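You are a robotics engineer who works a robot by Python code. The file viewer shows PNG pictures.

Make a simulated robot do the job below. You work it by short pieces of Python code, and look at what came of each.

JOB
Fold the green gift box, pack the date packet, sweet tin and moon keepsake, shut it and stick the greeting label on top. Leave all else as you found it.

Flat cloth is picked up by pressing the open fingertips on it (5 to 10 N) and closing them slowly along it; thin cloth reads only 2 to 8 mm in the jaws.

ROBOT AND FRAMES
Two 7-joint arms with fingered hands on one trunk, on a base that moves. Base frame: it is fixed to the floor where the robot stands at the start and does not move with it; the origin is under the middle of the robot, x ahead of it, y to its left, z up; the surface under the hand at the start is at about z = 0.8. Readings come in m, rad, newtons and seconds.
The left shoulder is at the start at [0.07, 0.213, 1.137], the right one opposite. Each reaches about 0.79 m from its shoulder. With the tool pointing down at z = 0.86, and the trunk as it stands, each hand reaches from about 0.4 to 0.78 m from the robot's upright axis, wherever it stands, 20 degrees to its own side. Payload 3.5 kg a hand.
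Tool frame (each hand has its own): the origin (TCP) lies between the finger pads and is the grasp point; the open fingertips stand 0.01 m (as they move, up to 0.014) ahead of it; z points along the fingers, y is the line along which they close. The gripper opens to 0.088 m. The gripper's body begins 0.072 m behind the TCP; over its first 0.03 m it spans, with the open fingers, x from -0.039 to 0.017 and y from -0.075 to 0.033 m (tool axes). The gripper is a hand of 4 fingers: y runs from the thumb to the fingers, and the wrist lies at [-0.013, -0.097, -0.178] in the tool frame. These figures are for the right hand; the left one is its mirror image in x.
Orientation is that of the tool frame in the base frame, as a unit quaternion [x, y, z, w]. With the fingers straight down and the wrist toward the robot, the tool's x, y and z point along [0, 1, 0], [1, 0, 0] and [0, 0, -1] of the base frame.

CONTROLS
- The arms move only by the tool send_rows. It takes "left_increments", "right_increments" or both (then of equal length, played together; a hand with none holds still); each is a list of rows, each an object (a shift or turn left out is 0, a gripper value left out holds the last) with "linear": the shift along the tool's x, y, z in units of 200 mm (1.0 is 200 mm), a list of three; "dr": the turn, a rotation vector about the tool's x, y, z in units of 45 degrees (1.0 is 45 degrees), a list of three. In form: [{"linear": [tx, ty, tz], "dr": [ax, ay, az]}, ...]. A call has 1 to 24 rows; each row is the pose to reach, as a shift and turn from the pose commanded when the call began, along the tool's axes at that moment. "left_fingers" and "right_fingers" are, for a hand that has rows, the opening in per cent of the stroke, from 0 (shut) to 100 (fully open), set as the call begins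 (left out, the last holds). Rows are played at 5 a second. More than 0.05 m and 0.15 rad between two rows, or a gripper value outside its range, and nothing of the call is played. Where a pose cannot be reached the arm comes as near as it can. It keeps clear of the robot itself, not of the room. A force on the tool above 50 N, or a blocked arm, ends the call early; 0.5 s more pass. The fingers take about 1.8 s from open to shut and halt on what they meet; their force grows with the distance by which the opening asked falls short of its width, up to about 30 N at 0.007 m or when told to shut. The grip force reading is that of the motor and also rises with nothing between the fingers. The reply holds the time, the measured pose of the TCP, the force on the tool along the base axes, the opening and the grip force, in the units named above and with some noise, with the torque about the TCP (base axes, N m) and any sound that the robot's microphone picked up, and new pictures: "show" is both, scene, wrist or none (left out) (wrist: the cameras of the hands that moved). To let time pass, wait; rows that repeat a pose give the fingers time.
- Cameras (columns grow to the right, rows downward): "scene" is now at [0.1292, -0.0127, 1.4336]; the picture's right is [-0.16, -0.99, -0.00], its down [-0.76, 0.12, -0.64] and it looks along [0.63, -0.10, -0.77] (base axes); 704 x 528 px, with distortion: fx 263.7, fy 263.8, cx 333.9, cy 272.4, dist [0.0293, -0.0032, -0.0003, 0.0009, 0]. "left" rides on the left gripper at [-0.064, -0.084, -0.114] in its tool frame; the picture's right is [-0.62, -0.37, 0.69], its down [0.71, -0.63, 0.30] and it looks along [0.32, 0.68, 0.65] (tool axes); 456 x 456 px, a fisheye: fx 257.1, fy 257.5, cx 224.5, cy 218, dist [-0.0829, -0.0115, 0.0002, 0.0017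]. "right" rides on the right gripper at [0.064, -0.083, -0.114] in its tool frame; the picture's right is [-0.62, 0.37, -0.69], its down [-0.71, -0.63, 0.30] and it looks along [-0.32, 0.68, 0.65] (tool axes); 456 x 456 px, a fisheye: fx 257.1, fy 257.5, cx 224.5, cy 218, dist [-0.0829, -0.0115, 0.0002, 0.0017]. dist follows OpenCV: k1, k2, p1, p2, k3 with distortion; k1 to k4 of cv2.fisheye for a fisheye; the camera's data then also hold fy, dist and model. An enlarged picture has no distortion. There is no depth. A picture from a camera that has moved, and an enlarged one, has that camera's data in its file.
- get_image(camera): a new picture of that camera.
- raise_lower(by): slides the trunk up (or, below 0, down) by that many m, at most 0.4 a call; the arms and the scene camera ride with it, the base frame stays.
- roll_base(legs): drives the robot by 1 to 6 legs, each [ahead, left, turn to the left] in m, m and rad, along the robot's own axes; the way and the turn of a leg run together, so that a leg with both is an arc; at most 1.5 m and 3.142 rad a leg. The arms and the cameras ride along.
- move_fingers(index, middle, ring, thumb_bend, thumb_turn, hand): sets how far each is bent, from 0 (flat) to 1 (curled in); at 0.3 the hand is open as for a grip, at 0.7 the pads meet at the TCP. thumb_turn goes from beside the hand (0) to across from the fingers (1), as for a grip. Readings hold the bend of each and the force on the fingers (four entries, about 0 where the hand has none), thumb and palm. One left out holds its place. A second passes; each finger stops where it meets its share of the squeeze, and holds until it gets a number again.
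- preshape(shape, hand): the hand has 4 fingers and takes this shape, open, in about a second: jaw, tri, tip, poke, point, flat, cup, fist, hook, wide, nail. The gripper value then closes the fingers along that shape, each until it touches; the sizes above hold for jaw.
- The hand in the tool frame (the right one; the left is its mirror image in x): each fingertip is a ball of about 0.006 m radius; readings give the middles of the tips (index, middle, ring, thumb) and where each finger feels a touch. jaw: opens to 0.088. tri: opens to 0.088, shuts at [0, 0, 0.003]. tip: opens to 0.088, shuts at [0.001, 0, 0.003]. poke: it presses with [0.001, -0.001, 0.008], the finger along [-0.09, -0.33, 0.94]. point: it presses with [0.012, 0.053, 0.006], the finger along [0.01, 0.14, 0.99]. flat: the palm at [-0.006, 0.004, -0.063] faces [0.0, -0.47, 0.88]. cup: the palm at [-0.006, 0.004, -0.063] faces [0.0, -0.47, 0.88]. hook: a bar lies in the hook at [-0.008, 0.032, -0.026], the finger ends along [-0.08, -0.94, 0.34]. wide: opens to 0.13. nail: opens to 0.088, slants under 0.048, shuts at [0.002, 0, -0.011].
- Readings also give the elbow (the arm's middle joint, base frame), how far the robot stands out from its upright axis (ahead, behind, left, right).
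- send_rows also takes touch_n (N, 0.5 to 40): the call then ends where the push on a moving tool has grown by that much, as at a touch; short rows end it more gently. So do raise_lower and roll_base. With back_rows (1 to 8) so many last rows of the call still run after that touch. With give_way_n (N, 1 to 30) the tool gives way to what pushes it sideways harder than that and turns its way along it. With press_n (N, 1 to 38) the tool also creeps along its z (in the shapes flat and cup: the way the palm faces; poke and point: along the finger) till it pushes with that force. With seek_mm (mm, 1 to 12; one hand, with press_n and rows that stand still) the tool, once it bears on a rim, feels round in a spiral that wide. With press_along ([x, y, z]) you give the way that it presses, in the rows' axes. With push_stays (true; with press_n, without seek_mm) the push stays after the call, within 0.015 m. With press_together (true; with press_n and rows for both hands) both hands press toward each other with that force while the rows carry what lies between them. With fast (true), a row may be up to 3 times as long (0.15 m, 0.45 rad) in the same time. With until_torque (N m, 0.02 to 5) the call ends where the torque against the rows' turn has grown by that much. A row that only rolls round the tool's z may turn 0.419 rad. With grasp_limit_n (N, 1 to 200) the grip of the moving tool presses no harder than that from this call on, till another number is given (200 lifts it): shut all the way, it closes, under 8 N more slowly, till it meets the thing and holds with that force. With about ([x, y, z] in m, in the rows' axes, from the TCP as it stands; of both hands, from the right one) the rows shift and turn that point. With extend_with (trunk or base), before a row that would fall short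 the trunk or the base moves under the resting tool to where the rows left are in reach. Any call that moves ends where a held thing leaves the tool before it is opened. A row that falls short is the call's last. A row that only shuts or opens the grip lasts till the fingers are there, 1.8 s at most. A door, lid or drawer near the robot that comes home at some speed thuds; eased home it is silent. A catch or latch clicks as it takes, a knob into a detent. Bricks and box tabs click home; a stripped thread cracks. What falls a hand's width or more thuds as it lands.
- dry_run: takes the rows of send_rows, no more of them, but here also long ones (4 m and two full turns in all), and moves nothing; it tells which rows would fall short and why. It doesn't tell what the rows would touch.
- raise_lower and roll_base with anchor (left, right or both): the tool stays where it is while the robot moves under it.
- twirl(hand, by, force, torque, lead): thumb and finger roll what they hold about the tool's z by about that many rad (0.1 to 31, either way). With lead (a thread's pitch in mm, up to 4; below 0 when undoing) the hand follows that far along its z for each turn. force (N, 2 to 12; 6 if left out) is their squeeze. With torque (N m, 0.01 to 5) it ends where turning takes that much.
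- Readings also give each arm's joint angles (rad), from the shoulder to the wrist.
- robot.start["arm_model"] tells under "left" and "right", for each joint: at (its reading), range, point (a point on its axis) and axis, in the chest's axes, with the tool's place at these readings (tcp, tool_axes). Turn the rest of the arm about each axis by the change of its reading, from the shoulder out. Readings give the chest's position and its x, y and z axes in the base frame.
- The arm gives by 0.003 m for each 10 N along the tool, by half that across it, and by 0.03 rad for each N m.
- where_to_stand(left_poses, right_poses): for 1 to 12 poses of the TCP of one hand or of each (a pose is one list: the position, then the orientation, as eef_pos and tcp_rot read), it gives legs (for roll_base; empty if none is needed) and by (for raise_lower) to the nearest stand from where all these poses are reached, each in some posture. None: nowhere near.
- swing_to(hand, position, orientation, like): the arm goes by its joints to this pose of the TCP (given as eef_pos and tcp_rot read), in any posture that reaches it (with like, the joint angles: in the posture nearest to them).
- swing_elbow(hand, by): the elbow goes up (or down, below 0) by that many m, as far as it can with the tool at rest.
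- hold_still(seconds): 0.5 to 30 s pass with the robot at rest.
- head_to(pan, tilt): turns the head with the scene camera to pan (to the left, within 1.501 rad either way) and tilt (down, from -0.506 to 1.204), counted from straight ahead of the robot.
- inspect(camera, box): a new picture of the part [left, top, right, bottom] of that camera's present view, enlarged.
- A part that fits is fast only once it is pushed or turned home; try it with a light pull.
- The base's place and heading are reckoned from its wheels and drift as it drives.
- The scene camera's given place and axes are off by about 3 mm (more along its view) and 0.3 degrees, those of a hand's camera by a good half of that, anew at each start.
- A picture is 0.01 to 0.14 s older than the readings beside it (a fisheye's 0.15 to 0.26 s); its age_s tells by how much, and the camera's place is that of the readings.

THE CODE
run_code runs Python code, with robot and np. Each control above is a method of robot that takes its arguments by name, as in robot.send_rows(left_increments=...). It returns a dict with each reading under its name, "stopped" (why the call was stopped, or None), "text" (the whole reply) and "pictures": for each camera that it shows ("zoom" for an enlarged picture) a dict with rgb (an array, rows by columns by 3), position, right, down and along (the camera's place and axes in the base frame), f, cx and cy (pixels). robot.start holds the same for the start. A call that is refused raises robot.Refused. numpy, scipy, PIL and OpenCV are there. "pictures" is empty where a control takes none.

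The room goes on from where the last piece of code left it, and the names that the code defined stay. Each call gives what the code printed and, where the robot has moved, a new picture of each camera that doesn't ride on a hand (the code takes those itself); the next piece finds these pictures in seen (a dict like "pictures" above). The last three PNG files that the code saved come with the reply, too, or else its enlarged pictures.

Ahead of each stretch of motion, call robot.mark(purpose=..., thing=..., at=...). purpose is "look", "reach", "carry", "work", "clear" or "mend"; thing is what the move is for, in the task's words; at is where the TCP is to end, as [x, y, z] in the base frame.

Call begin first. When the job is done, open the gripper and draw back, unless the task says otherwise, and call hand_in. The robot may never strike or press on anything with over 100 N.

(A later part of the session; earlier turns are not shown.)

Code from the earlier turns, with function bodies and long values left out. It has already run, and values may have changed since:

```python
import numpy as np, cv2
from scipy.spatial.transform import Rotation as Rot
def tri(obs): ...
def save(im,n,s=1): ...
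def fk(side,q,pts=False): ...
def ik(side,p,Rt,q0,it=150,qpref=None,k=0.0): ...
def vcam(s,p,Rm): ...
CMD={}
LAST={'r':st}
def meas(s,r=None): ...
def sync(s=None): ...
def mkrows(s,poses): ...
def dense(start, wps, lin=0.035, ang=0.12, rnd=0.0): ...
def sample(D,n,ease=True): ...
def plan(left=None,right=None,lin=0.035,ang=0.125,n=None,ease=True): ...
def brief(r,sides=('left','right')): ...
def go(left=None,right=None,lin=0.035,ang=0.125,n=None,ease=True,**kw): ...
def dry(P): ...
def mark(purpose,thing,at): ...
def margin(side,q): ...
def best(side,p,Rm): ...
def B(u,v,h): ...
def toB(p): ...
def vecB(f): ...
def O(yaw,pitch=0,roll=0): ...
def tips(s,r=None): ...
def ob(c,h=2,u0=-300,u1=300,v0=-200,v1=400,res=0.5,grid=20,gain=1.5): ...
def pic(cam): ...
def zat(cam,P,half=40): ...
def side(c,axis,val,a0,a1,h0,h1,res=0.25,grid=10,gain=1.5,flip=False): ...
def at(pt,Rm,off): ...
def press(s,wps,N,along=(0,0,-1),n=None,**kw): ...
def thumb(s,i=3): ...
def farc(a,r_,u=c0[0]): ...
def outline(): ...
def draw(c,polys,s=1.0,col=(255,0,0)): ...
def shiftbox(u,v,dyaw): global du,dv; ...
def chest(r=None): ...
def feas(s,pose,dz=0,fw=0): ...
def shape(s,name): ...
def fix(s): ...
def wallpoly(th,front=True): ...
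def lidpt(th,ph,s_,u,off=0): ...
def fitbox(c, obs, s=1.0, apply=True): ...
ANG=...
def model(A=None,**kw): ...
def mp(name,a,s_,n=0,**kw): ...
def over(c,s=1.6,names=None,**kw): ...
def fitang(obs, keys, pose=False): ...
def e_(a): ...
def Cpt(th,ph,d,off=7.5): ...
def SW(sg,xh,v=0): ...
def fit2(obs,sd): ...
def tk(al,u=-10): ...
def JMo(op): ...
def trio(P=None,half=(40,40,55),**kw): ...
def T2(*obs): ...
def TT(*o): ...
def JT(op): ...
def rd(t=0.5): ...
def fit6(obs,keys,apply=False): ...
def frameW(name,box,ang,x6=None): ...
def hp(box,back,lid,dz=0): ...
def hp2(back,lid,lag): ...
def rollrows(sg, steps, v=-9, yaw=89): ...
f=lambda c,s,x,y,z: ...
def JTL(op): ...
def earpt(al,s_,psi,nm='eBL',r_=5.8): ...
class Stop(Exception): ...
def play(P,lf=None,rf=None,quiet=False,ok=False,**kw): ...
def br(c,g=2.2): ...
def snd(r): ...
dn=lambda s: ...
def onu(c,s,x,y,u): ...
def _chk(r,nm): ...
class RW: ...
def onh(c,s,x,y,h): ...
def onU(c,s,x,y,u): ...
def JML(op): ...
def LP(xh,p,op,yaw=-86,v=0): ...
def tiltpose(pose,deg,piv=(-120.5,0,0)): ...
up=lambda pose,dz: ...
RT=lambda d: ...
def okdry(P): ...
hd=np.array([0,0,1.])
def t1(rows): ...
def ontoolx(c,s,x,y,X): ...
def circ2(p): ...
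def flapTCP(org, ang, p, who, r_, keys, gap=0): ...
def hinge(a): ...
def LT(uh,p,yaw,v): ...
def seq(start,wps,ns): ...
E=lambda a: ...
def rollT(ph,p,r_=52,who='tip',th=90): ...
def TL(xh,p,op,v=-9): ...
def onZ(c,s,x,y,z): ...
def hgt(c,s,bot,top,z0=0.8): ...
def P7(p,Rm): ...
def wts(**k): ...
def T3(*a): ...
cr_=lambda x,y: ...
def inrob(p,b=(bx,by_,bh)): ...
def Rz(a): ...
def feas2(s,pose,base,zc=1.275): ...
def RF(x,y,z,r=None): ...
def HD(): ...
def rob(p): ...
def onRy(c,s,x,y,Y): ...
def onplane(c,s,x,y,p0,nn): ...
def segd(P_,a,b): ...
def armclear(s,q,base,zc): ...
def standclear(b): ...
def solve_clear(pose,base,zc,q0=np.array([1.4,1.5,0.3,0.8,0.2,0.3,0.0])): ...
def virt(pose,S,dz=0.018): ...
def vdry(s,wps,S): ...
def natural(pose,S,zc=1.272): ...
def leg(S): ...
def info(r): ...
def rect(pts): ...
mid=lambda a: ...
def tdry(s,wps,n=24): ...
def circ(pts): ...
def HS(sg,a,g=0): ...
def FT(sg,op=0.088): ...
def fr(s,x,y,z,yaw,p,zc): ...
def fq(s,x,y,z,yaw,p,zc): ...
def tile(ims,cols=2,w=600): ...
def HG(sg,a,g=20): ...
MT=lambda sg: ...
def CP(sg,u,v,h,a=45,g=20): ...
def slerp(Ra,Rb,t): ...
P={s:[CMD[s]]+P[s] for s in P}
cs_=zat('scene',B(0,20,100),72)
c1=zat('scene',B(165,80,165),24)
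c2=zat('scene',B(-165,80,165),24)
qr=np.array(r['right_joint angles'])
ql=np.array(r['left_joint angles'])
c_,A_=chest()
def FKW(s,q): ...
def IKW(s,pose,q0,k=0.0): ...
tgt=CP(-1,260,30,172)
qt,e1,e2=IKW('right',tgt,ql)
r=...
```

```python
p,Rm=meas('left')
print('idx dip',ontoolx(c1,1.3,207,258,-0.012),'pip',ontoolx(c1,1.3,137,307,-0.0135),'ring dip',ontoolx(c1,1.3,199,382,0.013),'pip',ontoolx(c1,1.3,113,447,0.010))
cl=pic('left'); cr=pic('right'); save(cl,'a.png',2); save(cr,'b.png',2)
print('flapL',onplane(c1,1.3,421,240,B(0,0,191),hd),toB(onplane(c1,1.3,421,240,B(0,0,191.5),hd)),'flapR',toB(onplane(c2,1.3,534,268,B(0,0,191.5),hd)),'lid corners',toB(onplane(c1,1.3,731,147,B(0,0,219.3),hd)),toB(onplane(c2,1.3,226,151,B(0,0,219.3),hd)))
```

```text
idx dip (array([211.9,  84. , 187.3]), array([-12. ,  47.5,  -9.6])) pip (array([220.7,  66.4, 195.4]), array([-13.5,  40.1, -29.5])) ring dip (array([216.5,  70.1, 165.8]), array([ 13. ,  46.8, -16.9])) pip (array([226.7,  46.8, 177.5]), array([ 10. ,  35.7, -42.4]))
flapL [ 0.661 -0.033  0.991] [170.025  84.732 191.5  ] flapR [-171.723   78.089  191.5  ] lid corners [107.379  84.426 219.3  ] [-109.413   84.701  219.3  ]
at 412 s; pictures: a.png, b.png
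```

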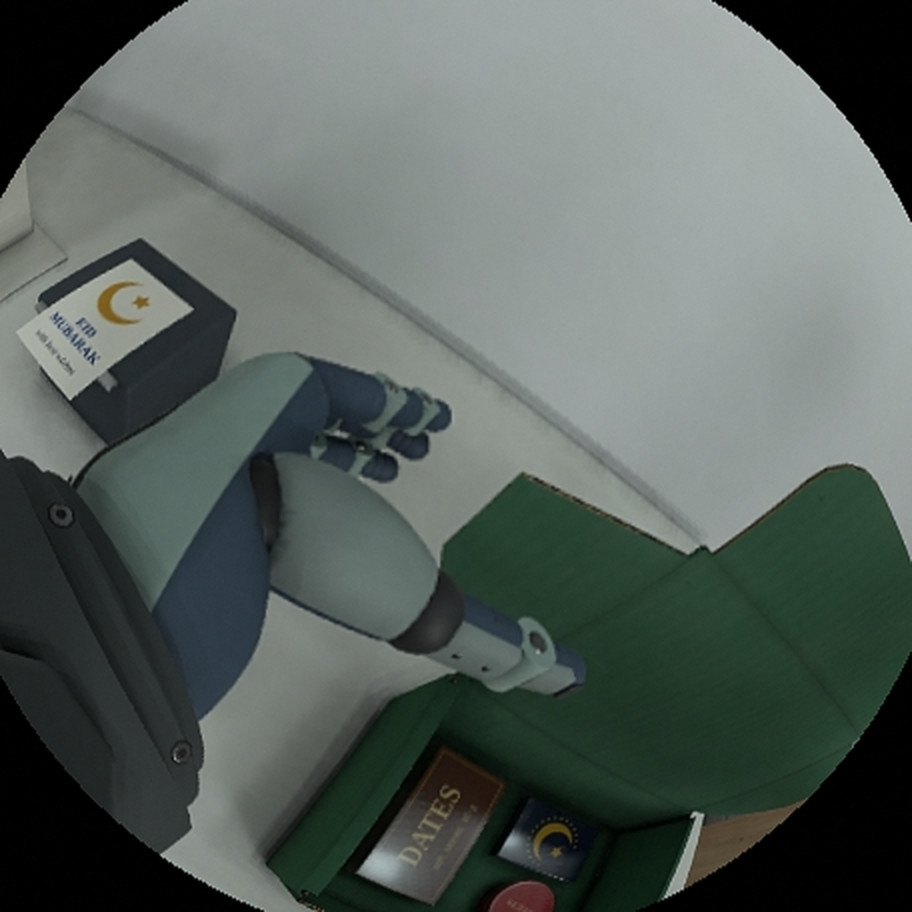

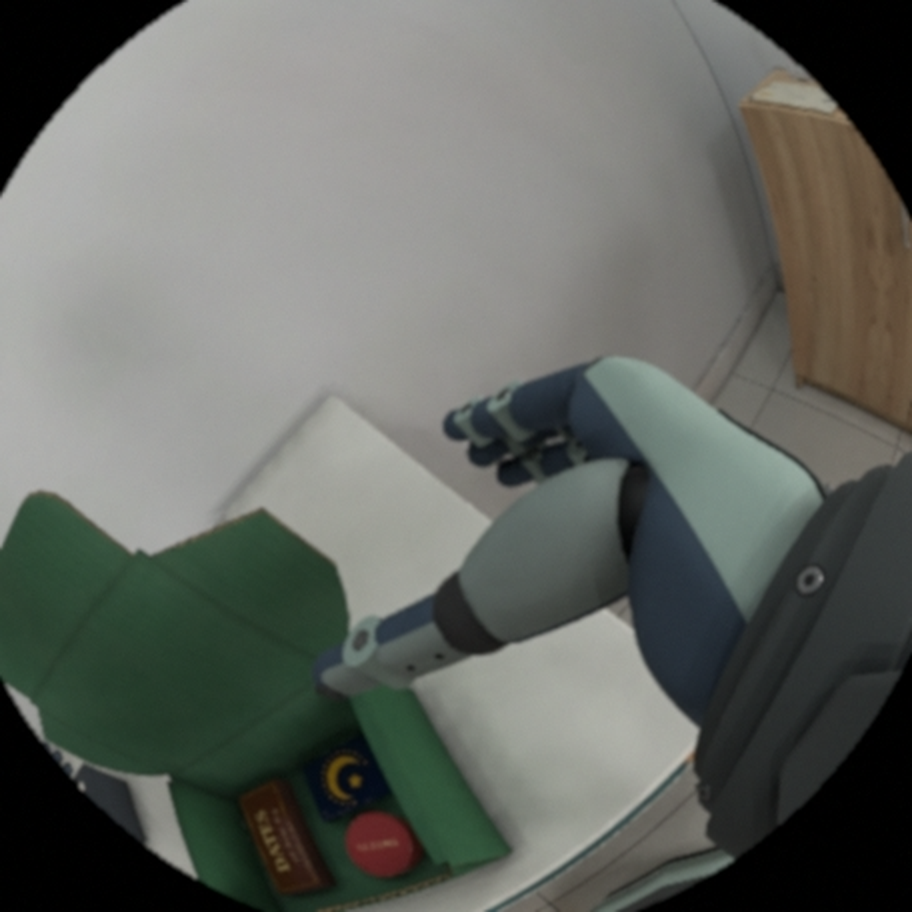

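```python
UO=-1.0; VL=82.5   # lid centre offset and lid plane at the finger height
def midtip(phi):
    f_=np.radians(phi); e=np.array([np.cos(f_),-np.sin(f_)]); nn=np.array([np.sin(f_),np.cos(f_)]); H0=np.array([108,VL])
    ring=H0+63*e+np.array([-0.4,14.0]); m=ring+np.array([-3.1,6.5])
    lim=6.2; offs=min((ring-H0)@nn,(m-H0)@nn)
    if offs<lim:
        dr=(ring-H0)@e; dr=max(dr,51.0); ring=H0+dr*e; m=ring+np.array([-3.1,6.5]); k=lim-min(0,(m-ring)@nn); m=m+k*nn
    return m
phis=[0,12,24,36,48,60,72,84,96]
print([(f_,midtip(f_).round(1).tolist()) for f_ in phis])
def both(fn): return {'left':fn(1),'right':fn(-1)}
def CPo(sg,u,v,h): return at(B(sg*u+UO,v,h),HG(sg,45),MT(sg))
m0=midtip(0)
pre=both(lambda sg:[CPo(sg,m0[0]+22,m0[1]+4,164),CPo(sg,m0[0]+5,m0[1]+4,164)])
P=plan(left=pre['left'],right=pre['right'],lin=0.028)
arc=both(lambda sg:seq(pre['left' if sg>0 else 'right'][-1],[CPo(sg,*midtip(f_),164) for f_ in phis],[1,1,1,1,1,1,1,1,2]))
P={s:P[s]+arc[s] for s in P}; print(len(P['left']))
if okdry(P):
    mark('work','lid dust flaps of the gift box',P['left'][-1][0])
    r=play(P); print(tips('left'),tips('right'))
    cs_=zat('scene',B(0,20,100),66); save(cs_,'a.png',1.3); cl=pic('left'); cr=pic('right'); save(cl,'b.png',2); save(cr,'c.png',2)
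```

```text
[(0, [167.5, 103.0]), (12, [166.1, 89.9]), (24, [162.1, 77.4]), (36, [155.5, 66.0]), (48, [146.7, 56.2]), (60, [136.0, 48.4]), (72, [127.5, 42.7]), (84, [118.8, 39.2]), (96, [109.5, 37.2])]
16
every row is in reach
left fingertips at the last pose, as now bent (base frame): [[0.601, -0.08, 0.979], [0.598, -0.079, 0.965], [0.592, -0.075, 0.953], [0.514, -0.127, 0.999]]
right fingertips at the last pose, as now bent (base frame): [[0.538, -0.287, 0.978], [0.534, -0.286, 0.963], [0.527, -0.288, 0.952], [0.492, -0.202, 0.997]]
t 415.9 stopped: None
  left p [ 0.558 -0.099  0.985] err mm [1.1 1.6 0. ] deg 0.1 F [0.2, 3.8, 0.2] open 0.0902 ff [2.1, 0.9, 0.2, 0.0, 0.1, 0.0] q [0.9, 0.58, 1.11, 2.03, -1.48, 0.98, -1.08]
  right p [ 0.513 -0.249  0.985] err mm [ 0.3 -2.5 -0.1] deg 0.4 F [-0.7, -4.2, -0.4] open 0.088 ff [1.9, 1.0, 0.0, 0.0, 0.0, 0.1] q [1.11, 0.61, 0.84, 2.05, -1.47, 1.0, -0.86]
  * left_touch [[-0.005, 0.0465, 0.0046], [0.0087, 0.0477, 0.0051], None, None]
  * right_touch [[0.0063, 0.0476, 0.0055], [-0.009, 0.0481, 0.0067], None, None]
  * left joints allow a turn about the tool's z of [3.491, -0.175]
  * right joints allow a turn about the tool's z of [0.175, -3.491]
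[[111.5  41.4 177.5]
 [112.5  38.8 164.1]
 [113.6  31.9 151.7]
 [ 39.9 -27.7 197.4]] [[-113.9   42.1  177.4]
 [-113.4   39.2  164.1]
 [-115.4   32.6  151.1]
 [ -43.7  -26.1  198.3]]
at 416 s; pictures: scene, a.png, b.png, c.png
```

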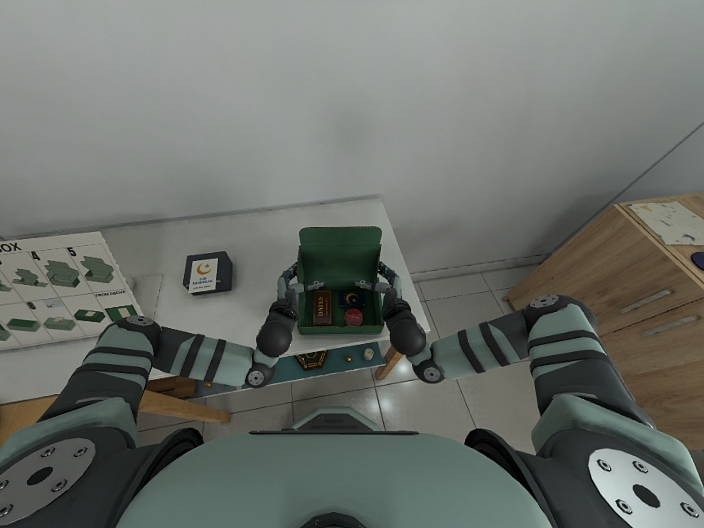

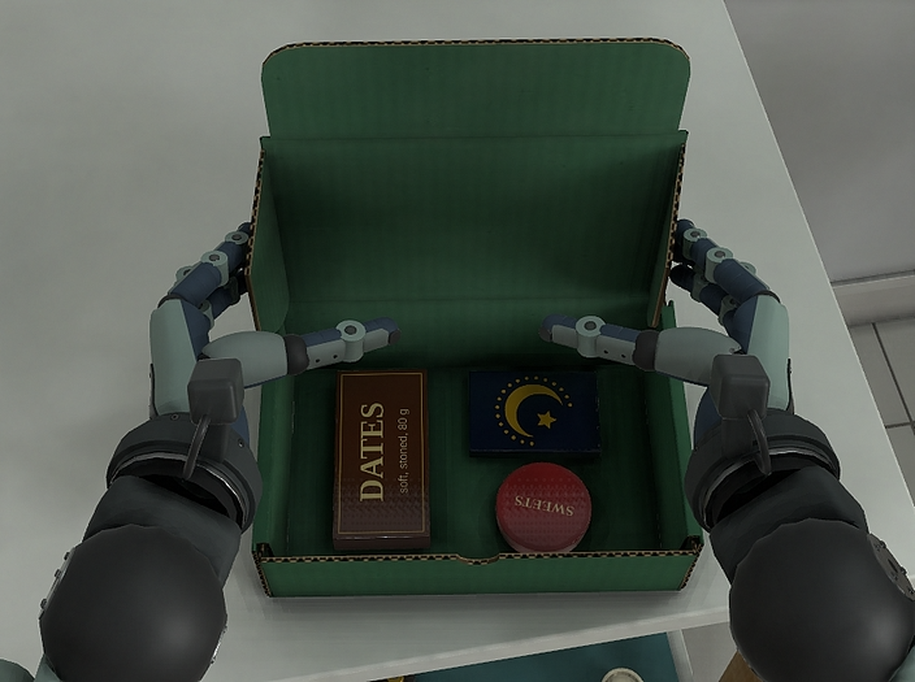

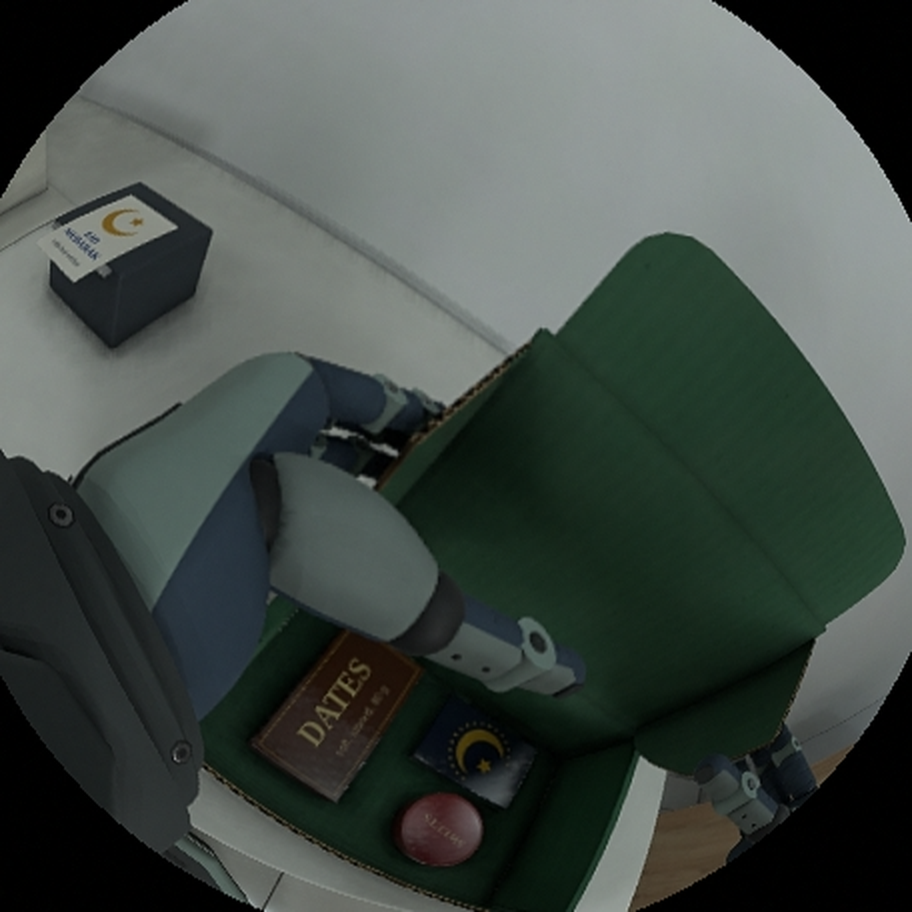

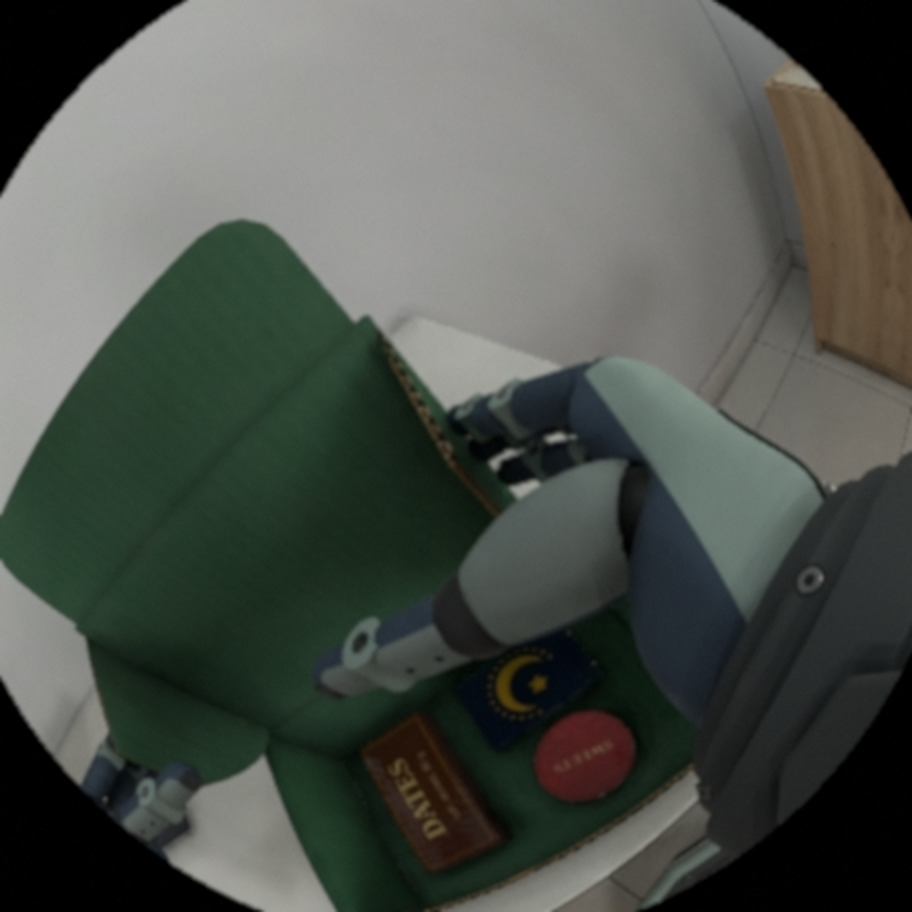

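```python
obs=[(cs_,1.3,271,597,'base',119,-75),(cs_,1.3,683,590,'base',-119,-75),(cs_,1.3,258,559,'front',115.5,73),(cs_,1.3,697,553,'front',-115.5,73),(cs_,1.3,260,137,'lid',108,145),(cs_,1.3,688,131,'lid',-108,145),(cl,2,543,330,'lid',108,145),(cl,2,825,630,'lid',-108,145),(cr,2,369,317,'lid',-108,145),(cr,2,76,628,'lid',108,145),(cs_,1.3,252,548,'sideL',-75.5,73),(cs_,1.3,704,541,'sideR',-75.5,73),(cs_,1.3,247,276,'dustL',117,64),(cs_,1.3,257,329,'dustL',62,64),(cs_,1.3,666,274,'dustR',117,64),(cs_,1.3,655,327,'dustR',62,64),(cl,2,636,737,'back',-115.5,73),(cr,2,269,737,'back',115.5,73)]
ANG.update(dustL=93,dustR=93)
x=fit6(obs,['front','back','lid','dustL','dustR'])
fitang(obs,['front','back','lid','dustL','dustR'],True); vdir=B(0,1000,0)-B(0,0,0); udir=B(1000,0,0)-B(0,0,0)
print(tips('left'),tips('right'), toB([0.381,-0.41,0.8]))
c1=zat('scene',B(105,55,90),16); c2=zat('scene',B(-105,55,90),16); save(br(c1,1.8),'b.png',1.3); save(br(c2,1.8),'c.png',1.3)
```

```text
shift [ -6.1 -14.2   0.1] rot [-1.5  0.  -0.3] {'front': np.float64(84.5), 'back': np.float64(88.3), 'lid': np.float64(-0.8), 'dustL': np.float64(83.8), 'dustR': np.float64(102.2)} res [-1.7, -0.2, -0.4, 0.5, 0.7, 0.0, 0.1, 0.0, 0.9, 1.0, -0.1, 1.5, -1.6, -0.7, -0.4, 0.5, 1.1, -0.4, 1.3, 0.4, 0.7, -0.4, -0.8, 0.1, -0.6, -1.6, 0.5, 3.3, 0.9, -4.0, -0.4, 0.8, 2.4, -0.2, -1.8, -0.7]
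corners [[113.0, 60.0, -0.0], [113.0, -90.0, 4.0], [-125.0, -89.0, 4.0], [-125.0, 61.0, -0.0]]
{'front': 85.4, 'back': 89.0, 'lid': -3.0, 'dustL': 84.1, 'dustR': 102.6} pose [ -6.07 -12.44   0.31] res mm [-1.4, -1.1, -0.9, -0.4, 1.0, 0.1, -0.3, 0.0, 0.6, 0.9, 0.4, 1.4, -0.8, -1.7, 1.2, 0.6, 0.5, -1.4, -0.3, 0.4, 1.0, 0.7, -1.1, 1.2, -0.6, -1.4, 0.5, 3.5, 1.0, -3.9, -0.5, 0.9, 3.5, 0.2, -3.0, -0.1]
{'O': array([ 0.517, -0.173]), 'yaw': np.float64(-16.581947347959566), 'z': 0.8}
[[117.3  54.5 177.5]
 [118.3  51.9 164.1]
 [119.5  45.  151.7]
 [ 46.  -15.  197.4]] [[-108.1   54.   177.4]
 [-107.6   51.   164.1]
 [-109.5   44.4  151.1]
 [ -37.6  -13.9  198.3]] [-265.814  -62.694    0.   ]
at 416 s; pictures: b.png, c.png
```

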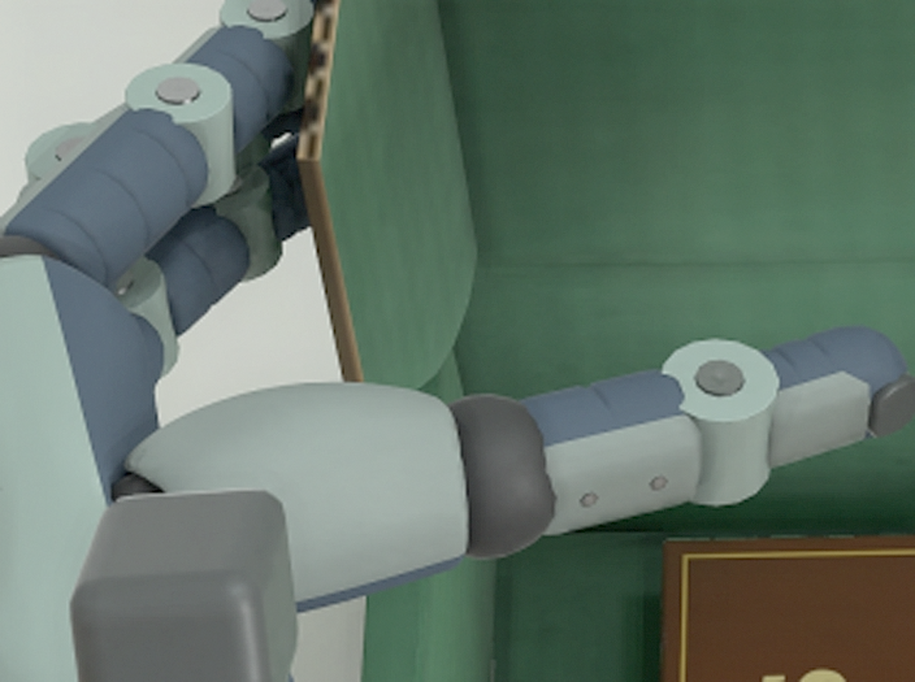

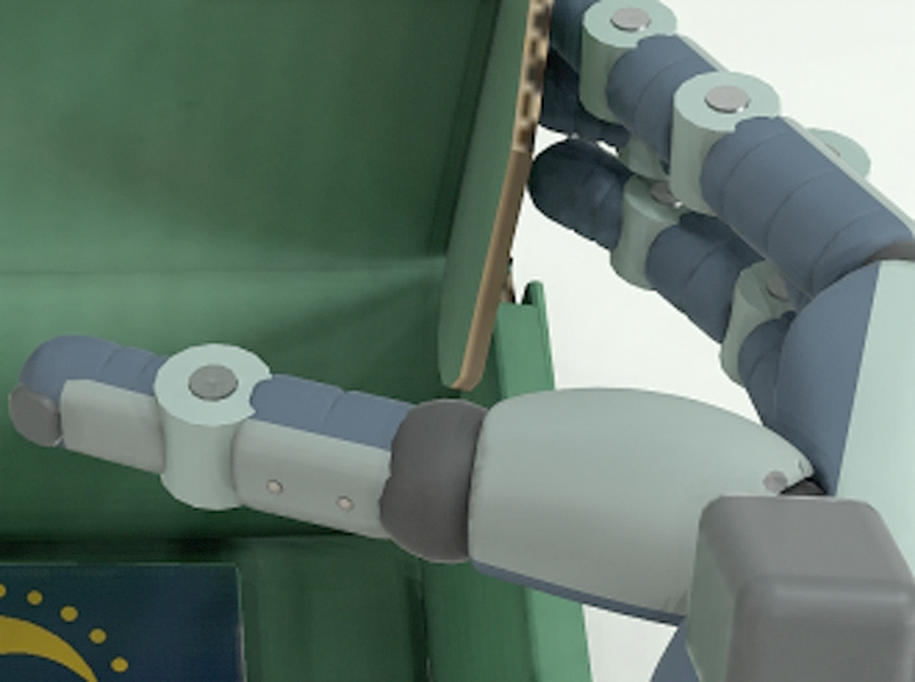

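```python
tl_=tips('left')[1]; tr_=tips('right')[1]
def cmdtip(s,sg): return toB(CMD[s][0]+CMD[s][1]@MT(sg))
cl0=cmdtip('left',1); cr0=cmdtip('right',-1); print(cl0,cr0)
HV,HH=77.0,74.5
def lidpt(c0,dth,du):
    d=np.array([c0[1]-HV,c0[2]-HH]); r_=np.linalg.norm(d); a=np.arctan2(-d[0],d[1])+np.radians(dth)
    return B(c0[0]+du,HV-r_*np.sin(a),HH+r_*np.cos(a))
def mk(g1,a1=45):
    ths=[0,5,14,25,36,46,52,55]; out={}
    for s,sg,c0,du in (('left',1,cl0,-6.5),('right',-1,cr0,-1.0)):
        out[s]=[at(lidpt(c0,t,du*(0.6 if i==0 else 1)),HG(sg,45+(a1-45)*t/55,20+(g1-20)*t/55),MT(sg)) for i,t in enumerate(ths)]
        out[s]=seq(CMD[s],out[s],[1,1,1,1,1,1,1,1])
    return out
for g1,a1 in ((20,45),(35,45),(35,55),(30,58)):
    P=mk(g1,a1); r=robot.dry_run(**{s+'_increments':mkrows(s,P[s]) for s in P}); print(g1,a1,r['text'].split('\n')[0][:200], IKW('left',P['left'][-1],np.array(LAST['r']['left_joint angles']),0.1)[0].round(2))
```

```text
[114.277  50.288 164.   ] [-104.673   49.119  164.   ]
20 45 every row is in reach [ 0.12  0.53  1.81  1.99 -1.14  0.54 -1.35]
35 45 every row is in reach [ 0.34  0.58  1.7   2.12 -1.18  1.   -1.3 ]
35 55 every row is in reach [ 0.91  0.8   1.1   2.16 -0.86  0.93 -0.52]
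30 58 every row is in reach [ 0.79  0.82  1.16  2.12 -0.93  0.76 -0.65]
at 416 s; pictures: scene
```

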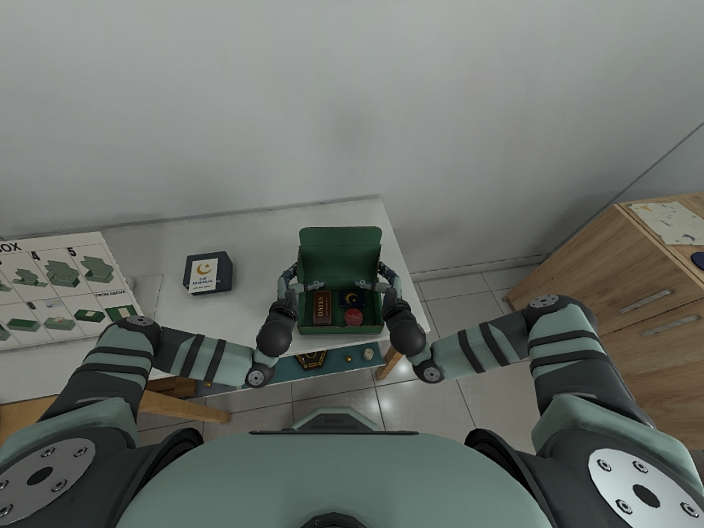

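```python
P=mk(30,55); P={s:[P[s][0]]+[seq(P[s][0],[P[s][1]],[2])[0]]+P[s][1:] for s in P}
if okdry(P):
    mark('work','lid of the gift box',P['left'][-1][0])
    r=play(P); print(tips('left'),tips('right'))
    cs_=zat('scene',B(0,0,100),66); save(cs_,'a.png',1.3); cl=pic('left'); cr=pic('right'); save(cl,'b.png',2); save(cr,'c.png',2)
```

```text
every row is in reach
left fingertips at the last pose, as now bent (base frame): [[0.543, -0.069, 0.918], [0.537, -0.067, 0.904], [0.53, -0.062, 0.893], [0.455, -0.102, 0.955]]
right fingertips at the last pose, as now bent (base frame): [[0.481, -0.274, 0.915], [0.476, -0.272, 0.903], [0.467, -0.272, 0.891], [0.426, -0.198, 0.952]]
t 418.8 stopped: None
  left p [ 0.497 -0.083  0.933] err mm [-0.8 -0.9  0. ] deg 0.3 F [-0.9, 0.1, -1.6] open 0.0885 ff [0.0, 0.0, 0.1, 0.1, 0.1, 0.1] q [0.72, 0.78, 1.22, 2.13, -1.03, 0.82, -0.79]
  right p [ 0.452 -0.238  0.932] err mm [ 0.1 -1.1 -0.4] deg 0.3 F [0.6, -0.8, -0.3] open 0.0868 ff [0.0, 0.0, 0.0, 0.1, 0.0, 0.0] q [1.0, 0.85, 0.88, 2.13, -1.03, 0.76, -0.56]
  * left joints allow a turn about the tool's z of [3.491, -0.175]
  * right joints allow a turn about the tool's z of [3.84, -3.665]
[[104.7  -7.5 117.9]
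 [106.9 -11.2 103.7]
 [110.7 -19.7  92.1]
 [ 50.  -80.5 153.7]] [[-104.2   -8.3  116.8]
 [-107.1  -11.4  103.1]
 [-109.3  -19.1   90.7]
 [ -50.2  -80.5  151.4]]
at 419 s; pictures: scene, a.png, b.png, c.png
```

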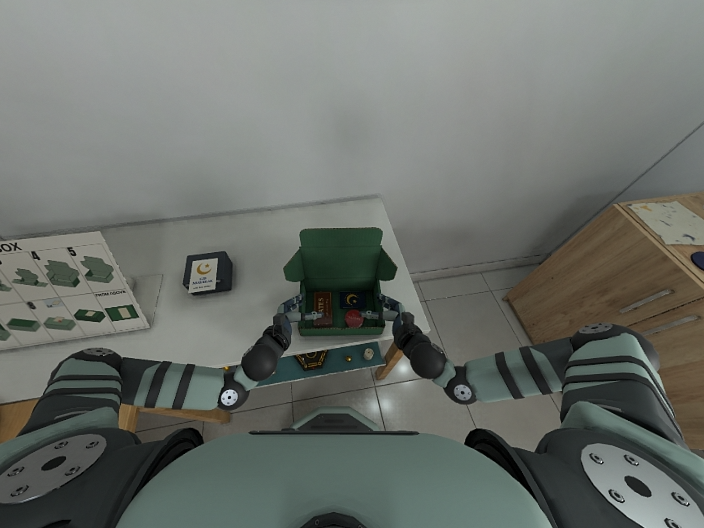

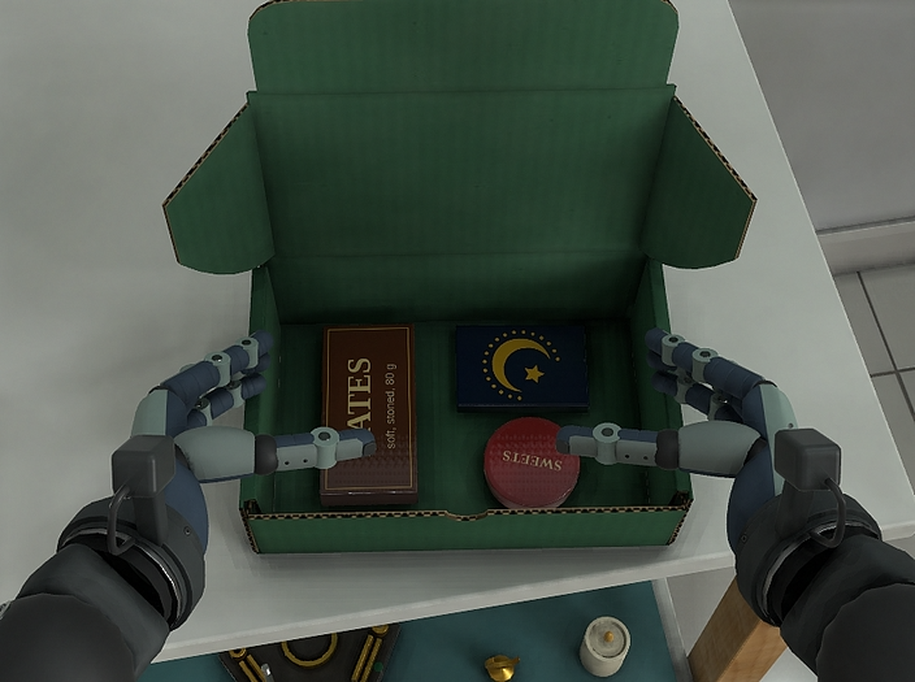

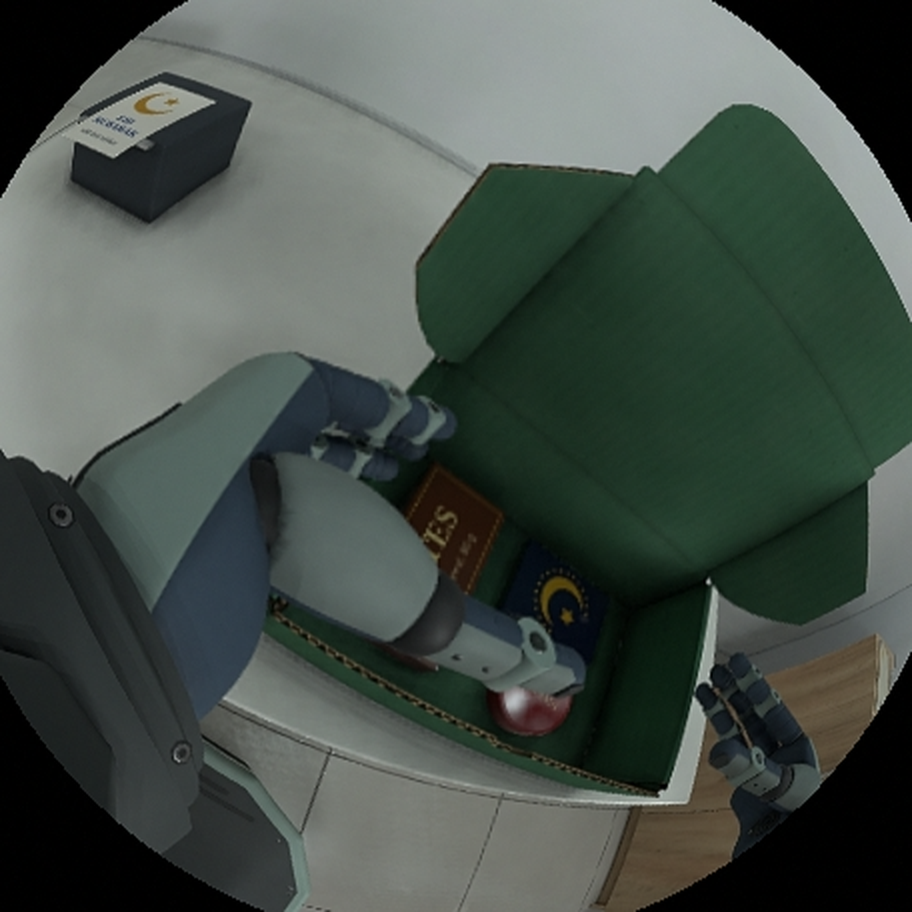

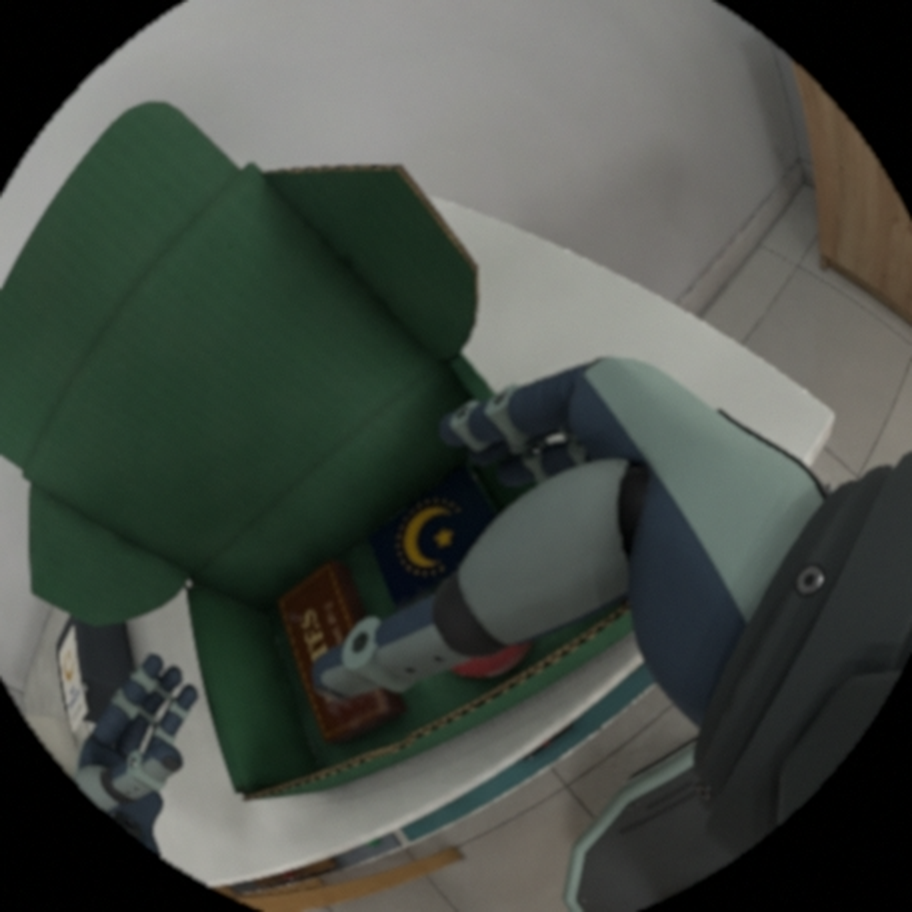

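```python
obs=[(cs_,1.3,257,553,'base',119,-75),(cs_,1.3,671,546,'base',-119,-75),(cs_,1.3,245,516,'front',115.5,73),(cs_,1.3,684,510,'front',-115.5,73),(cs_,1.3,246,92,'lid',108,145),(cs_,1.3,676,85,'lid',-108,145),(cl,2,646,167,'lid',108,145),(cl,2,874,472,'lid',-108,145),(cr,2,252,163,'lid',-108,145),(cr,2,22,472,'lid',108,145),(cs_,1.3,238,506,'sideL',-75.5,73),(cs_,1.3,692,499,'sideR',-75.5,73),(cs_,1.3,164,207,'dustL',117,64),(cs_,1.3,178,263,'dustL',62,64),(cs_,1.3,755,201,'dustR',117,64),(cs_,1.3,738,257,'dustR',62,64),(cl,2,490,164,'dustL',117,64),(cl,2,417,266,'dustL',62,64),(cr,2,402,167,'dustR',117,64),(cr,2,478,268,'dustR',62,64),(cl,2,708,578,'back',-115.5,73),(cr,2,189,580,'back',115.5,73),(cl,2,660,794,'front',-115.5,73),(cr,2,245,796,'front',115.5,73)]
ANG.update(dustL=48,dustR=48)
fitang(obs,['front','back','lid','dustL','dustR'],True); vdir=B(0,1000,0)-B(0,0,0); udir=B(1000,0,0)-B(0,0,0)
c1=zat('left',B(-108,60,80),30); c2=zat('right',B(108,60,80),30); c3=zat('scene',B(108,60,80),12)
save(br(c1,1.8),'a.png',2); save(br(c2,1.5),'b.png',2); save(br(c3,1.8),'c.png',1.3)
```

```text
{'front': 85.9, 'back': 86.0, 'lid': 0.9, 'dustL': 49.1, 'dustR': 53.1} pose [-1.11 -5.25  0.41] res mm [-1.1, 0.3, -0.8, -0.8, 0.9, 0.4, 0.5, -1.3, -0.0, 0.4, -0.7, 0.2, 0.2, -1.5, 1.5, 1.2, 0.2, -1.1, 0.2, 0.5, 1.3, 1.2, -0.9, -0.1, -0.8, -1.1, 0.5, 1.8, 0.7, -1.3, -1.0, 1.8, 1.2, -1.5, -1.5, 0.9, -1.4, -2.0, 0.3, 0.1, 1.9, -0.3, -0.5, -2.4, -0.1, 1.8, -1.9, -0.0]
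{'O': array([ 0.512, -0.173]), 'yaw': np.float64(-16.17205699376051), 'z': 0.8}
at 419 s; pictures: a.png, b.png, c.png
```

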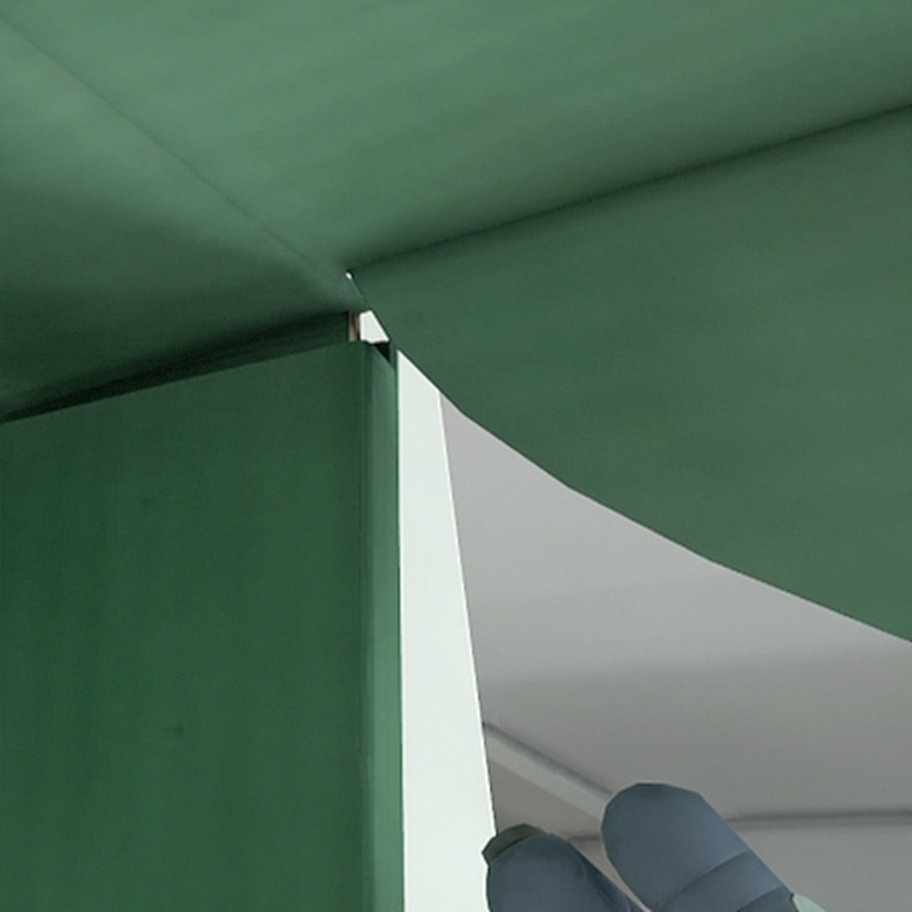

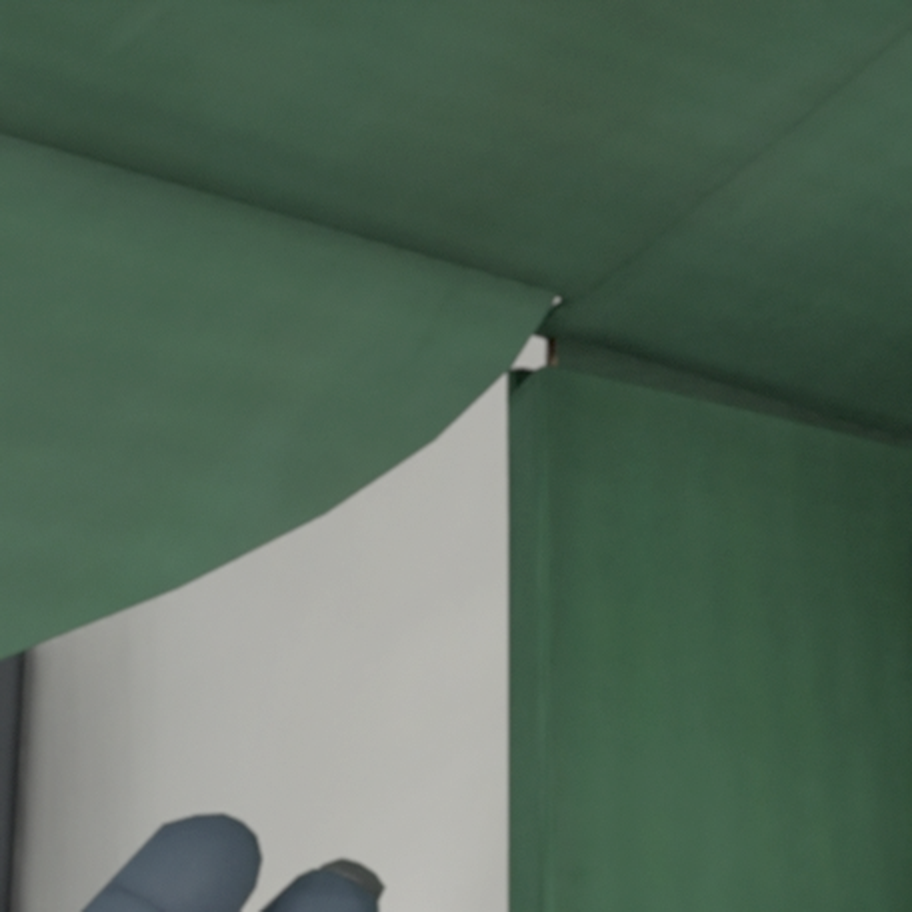

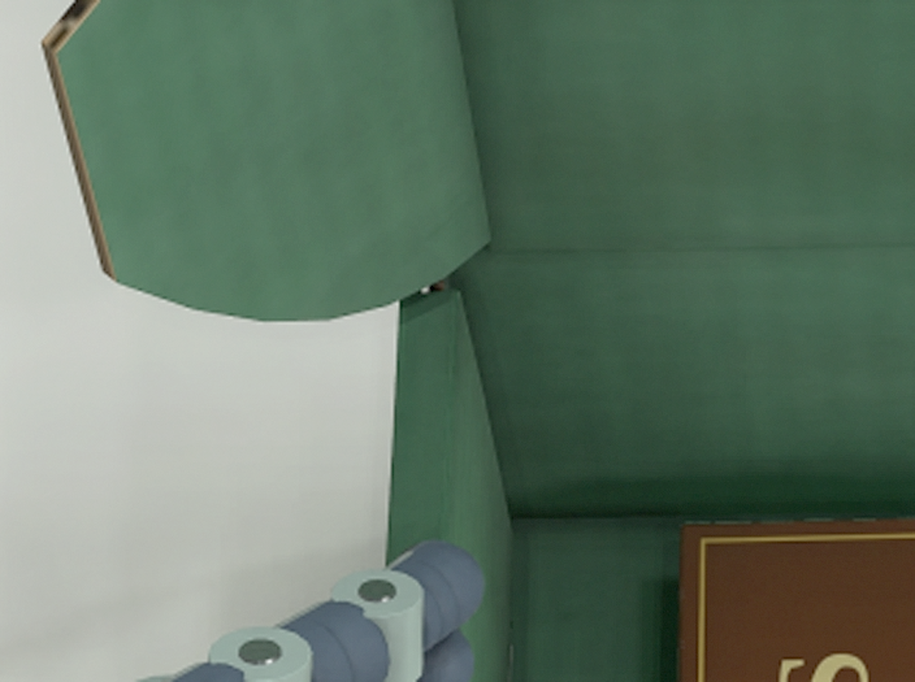

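```python
HVH=[80.1,74.3]
def LF(th):
    t=np.radians(th); sd=-vdir*np.sin(t)+hd*np.cos(t); dd=-vdir*np.cos(t)-hd*np.sin(t); return B(0,*HVH),sd,dd
def PG(sg,th,phi,D=48,s=104,roll=8,uh=108.4):
    o,sd,dd=LF(th); f_=np.radians(phi); e=sg*udir*np.cos(f_)+dd*np.sin(f_); y=-sg*udir*np.sin(f_)+dd*np.cos(f_)
    r_=np.radians(roll); z=-sd*np.cos(r_)-e*np.sin(r_)
    y/=np.linalg.norm(y); z/=np.linalg.norm(z)
    return (o+(sg*udir*uh+sd*s+e*D)/1000,np.array([np.cross(y,z),y,z]).T)
TH0=ANG['back']+ANG['lid']-90; print(TH0)
PH={1:ANG['dustL'],-1:ANG['dustR']}
W={}
for s,sg in (('left',1),('right',-1)):
    c0=CMD[s]; pre=PG(sg,TH0,PH[sg],s=148); 
    m1=O(-sg*25,12,0)
    W[s]=[(c0[0]+sg*udir*0.05+hd*0.035,slerp(c0[1],m1,0.35)),(B(sg*175,-15,212),m1),(B(sg*160,15,228),O(-sg*90,2,sg*6)),pre]
    print(s,toB(pre[0]).round(),feas(s,pre),feas(s,PG(sg,TH0,100)),feas(s,PG(sg,50,100)))
P=plan(left=W['left'],right=W['right'],ang=0.145,n=24)
for i in range(0,24,2):
    p_,R_=P['left'][i]; op=max(0.035,0.088-i*0.01)/2+0.006; print(i,[toB(p_+R_@np.array(t)).round().tolist() for t in ((0.023,op,0),(-0.005,op,0),(0,-op,0),(-0.064,-0.084,-0.114))])
print(max(np.linalg.norm(Rot.from_matrix(a[1].T@b[1]).as_rotvec()) for a,b in zip(P['left'][:-1],P['left'][1:])))
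ok=okdry(P)
```

```text
-3.0999999999999943
left [140.  52. 224.] (0.69, [1.98, 0.29, 0.41, 1.27, -0.2, -1.14, -2.12], [309.0, -111.0, 565.0]) (0.79, [1.82, 0.61, 0.94, 1.73, 0.41, -0.2, -1.77], [384.0, -130.0, 521.0]) None
right [-137.   50.  224.] (0.74, [1.98, 0.34, 0.35, 1.25, -0.24, -1.17, -2.13], [-279.0, -129.0, 564.0]) (0.82, [1.85, 0.67, 0.88, 1.69, 0.39, -0.31, -1.87], [-355.0, -158.0, 525.0]) None
0 [[120.0, -12.0, 100.0], [117.0, 2.0, 125.0], [62.0, -76.0, 156.0], [132.0, -122.0, 262.0]]
2 [[143.0, -12.0, 130.0], [132.0, -2.0, 153.0], [97.0, -73.0, 162.0], [142.0, -125.0, 282.0]]
4 [[161.0, -13.0, 155.0], [143.0, -7.0, 176.0], [127.0, -65.0, 172.0], [149.0, -129.0, 296.0]]
6 [[170.0, -7.0, 174.0], [147.0, -7.0, 190.0], [145.0, -53.0, 181.0], [148.0, -131.0, 302.0]]
8 [[178.0, 3.0, 193.0], [152.0, -1.0, 202.0], [162.0, -46.0, 191.0], [151.0, -134.0, 305.0]]
10 [[185.0, 13.0, 211.0], [159.0, 3.0, 214.0], [179.0, -39.0, 203.0], [158.0, -137.0, 306.0]]
12 [[176.0, 23.0, 220.0], [154.0, 6.0, 219.0], [186.0, -28.0, 211.0], [181.0, -133.0, 309.0]]
14 [[162.0, 31.0, 225.0], [146.0, 8.0, 223.0], [187.0, -14.0, 216.0], [209.0, -116.0, 315.0]]
16 [[148.0, 36.0, 228.0], [140.0, 9.0, 226.0], [186.0, 1.0, 222.0], [233.0, -90.0, 323.0]]
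18 [[135.0, 39.0, 231.0], [136.0, 11.0, 228.0], [182.0, 18.0, 227.0], [249.0, -55.0, 332.0]]
20 [[120.0, 47.0, 229.0], [130.0, 21.0, 226.0], [172.0, 42.0, 225.0], [258.0, -6.0, 330.0]]
22 [[109.0, 53.0, 228.0], [126.0, 30.0, 225.0], [160.0, 63.0, 224.0], [257.0, 42.0, 328.0]]
0.16040587319086405
left hand would fall short: row 23 (row 23: joint 5, 7 at its end (1 is at the shoulder); short by 0.002 m and 0.105 rad; another posture of the arm reaches the last pose; with extend_with the robot looks for a place from which the rows are in reach)
left fingertips at the last pose, as now bent (base frame): [[0.558, -0.076, 1.024], [0.562, -0.09, 1.025], [0.569, -0.102, 1.029], [0.643, -0.027, 1.023]]
right fingertips at the last pose, as now bent (base frame): [[0.501, -0.277, 1.022], [0.512, -0.268, 1.024], [0.525, -0.263, 1.028], [0.539, -0.366, 1.022]]
at 419 s; pictures: scene
```

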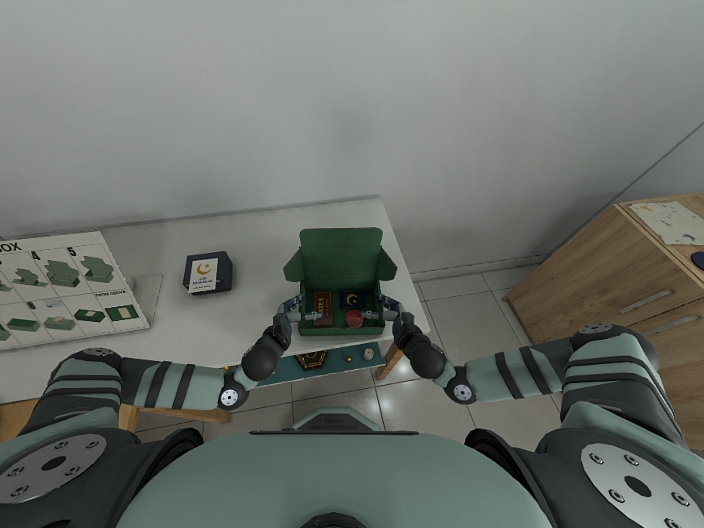

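```python
def PG2(sg,th,phi,roll,pit,D=48,s=104,uh=108.4):
    p,Rm=PG(sg,th,phi,D,s,roll,uh)
    # pitch about the hand's own x: wrist goes outward
    for k in (1,-1):
        R2=Rm@Rot.from_rotvec([k*np.radians(pit),0,0]).as_matrix()
        if R2[:,2]@Rm[:,1]>=0: return (p,R2)
qq=np.array([1.82,0.61,0.94,1.73,0.41,-0.2,-1.77])
for th in (35,50):
  for lag in (8,-5,-15,-25):
    row=[]
    for pit in (0,12,25):
        f_=feas('left',PG2(1,th,100,lag,pit)); row.append(None if f_ is None else (f_[0],f_[1]))
    print(th,lag,row)
```

```text
Traceback (most recent call last):
  File "code218", line 12, in <module>
    f_=feas('left',PG2(1,th,100,lag,pit)); row.append(None if f_ is None else (f_[0],f_[1]))
  File "code24", line 13, in feas
    b=best(s,A.T@(pose[0]-c),A.T@pose[1])
                  ~~~~^^^
TypeError: 'NoneType' object is not subscriptable
at 419 s; pictures: none, as the robot has not moved
```

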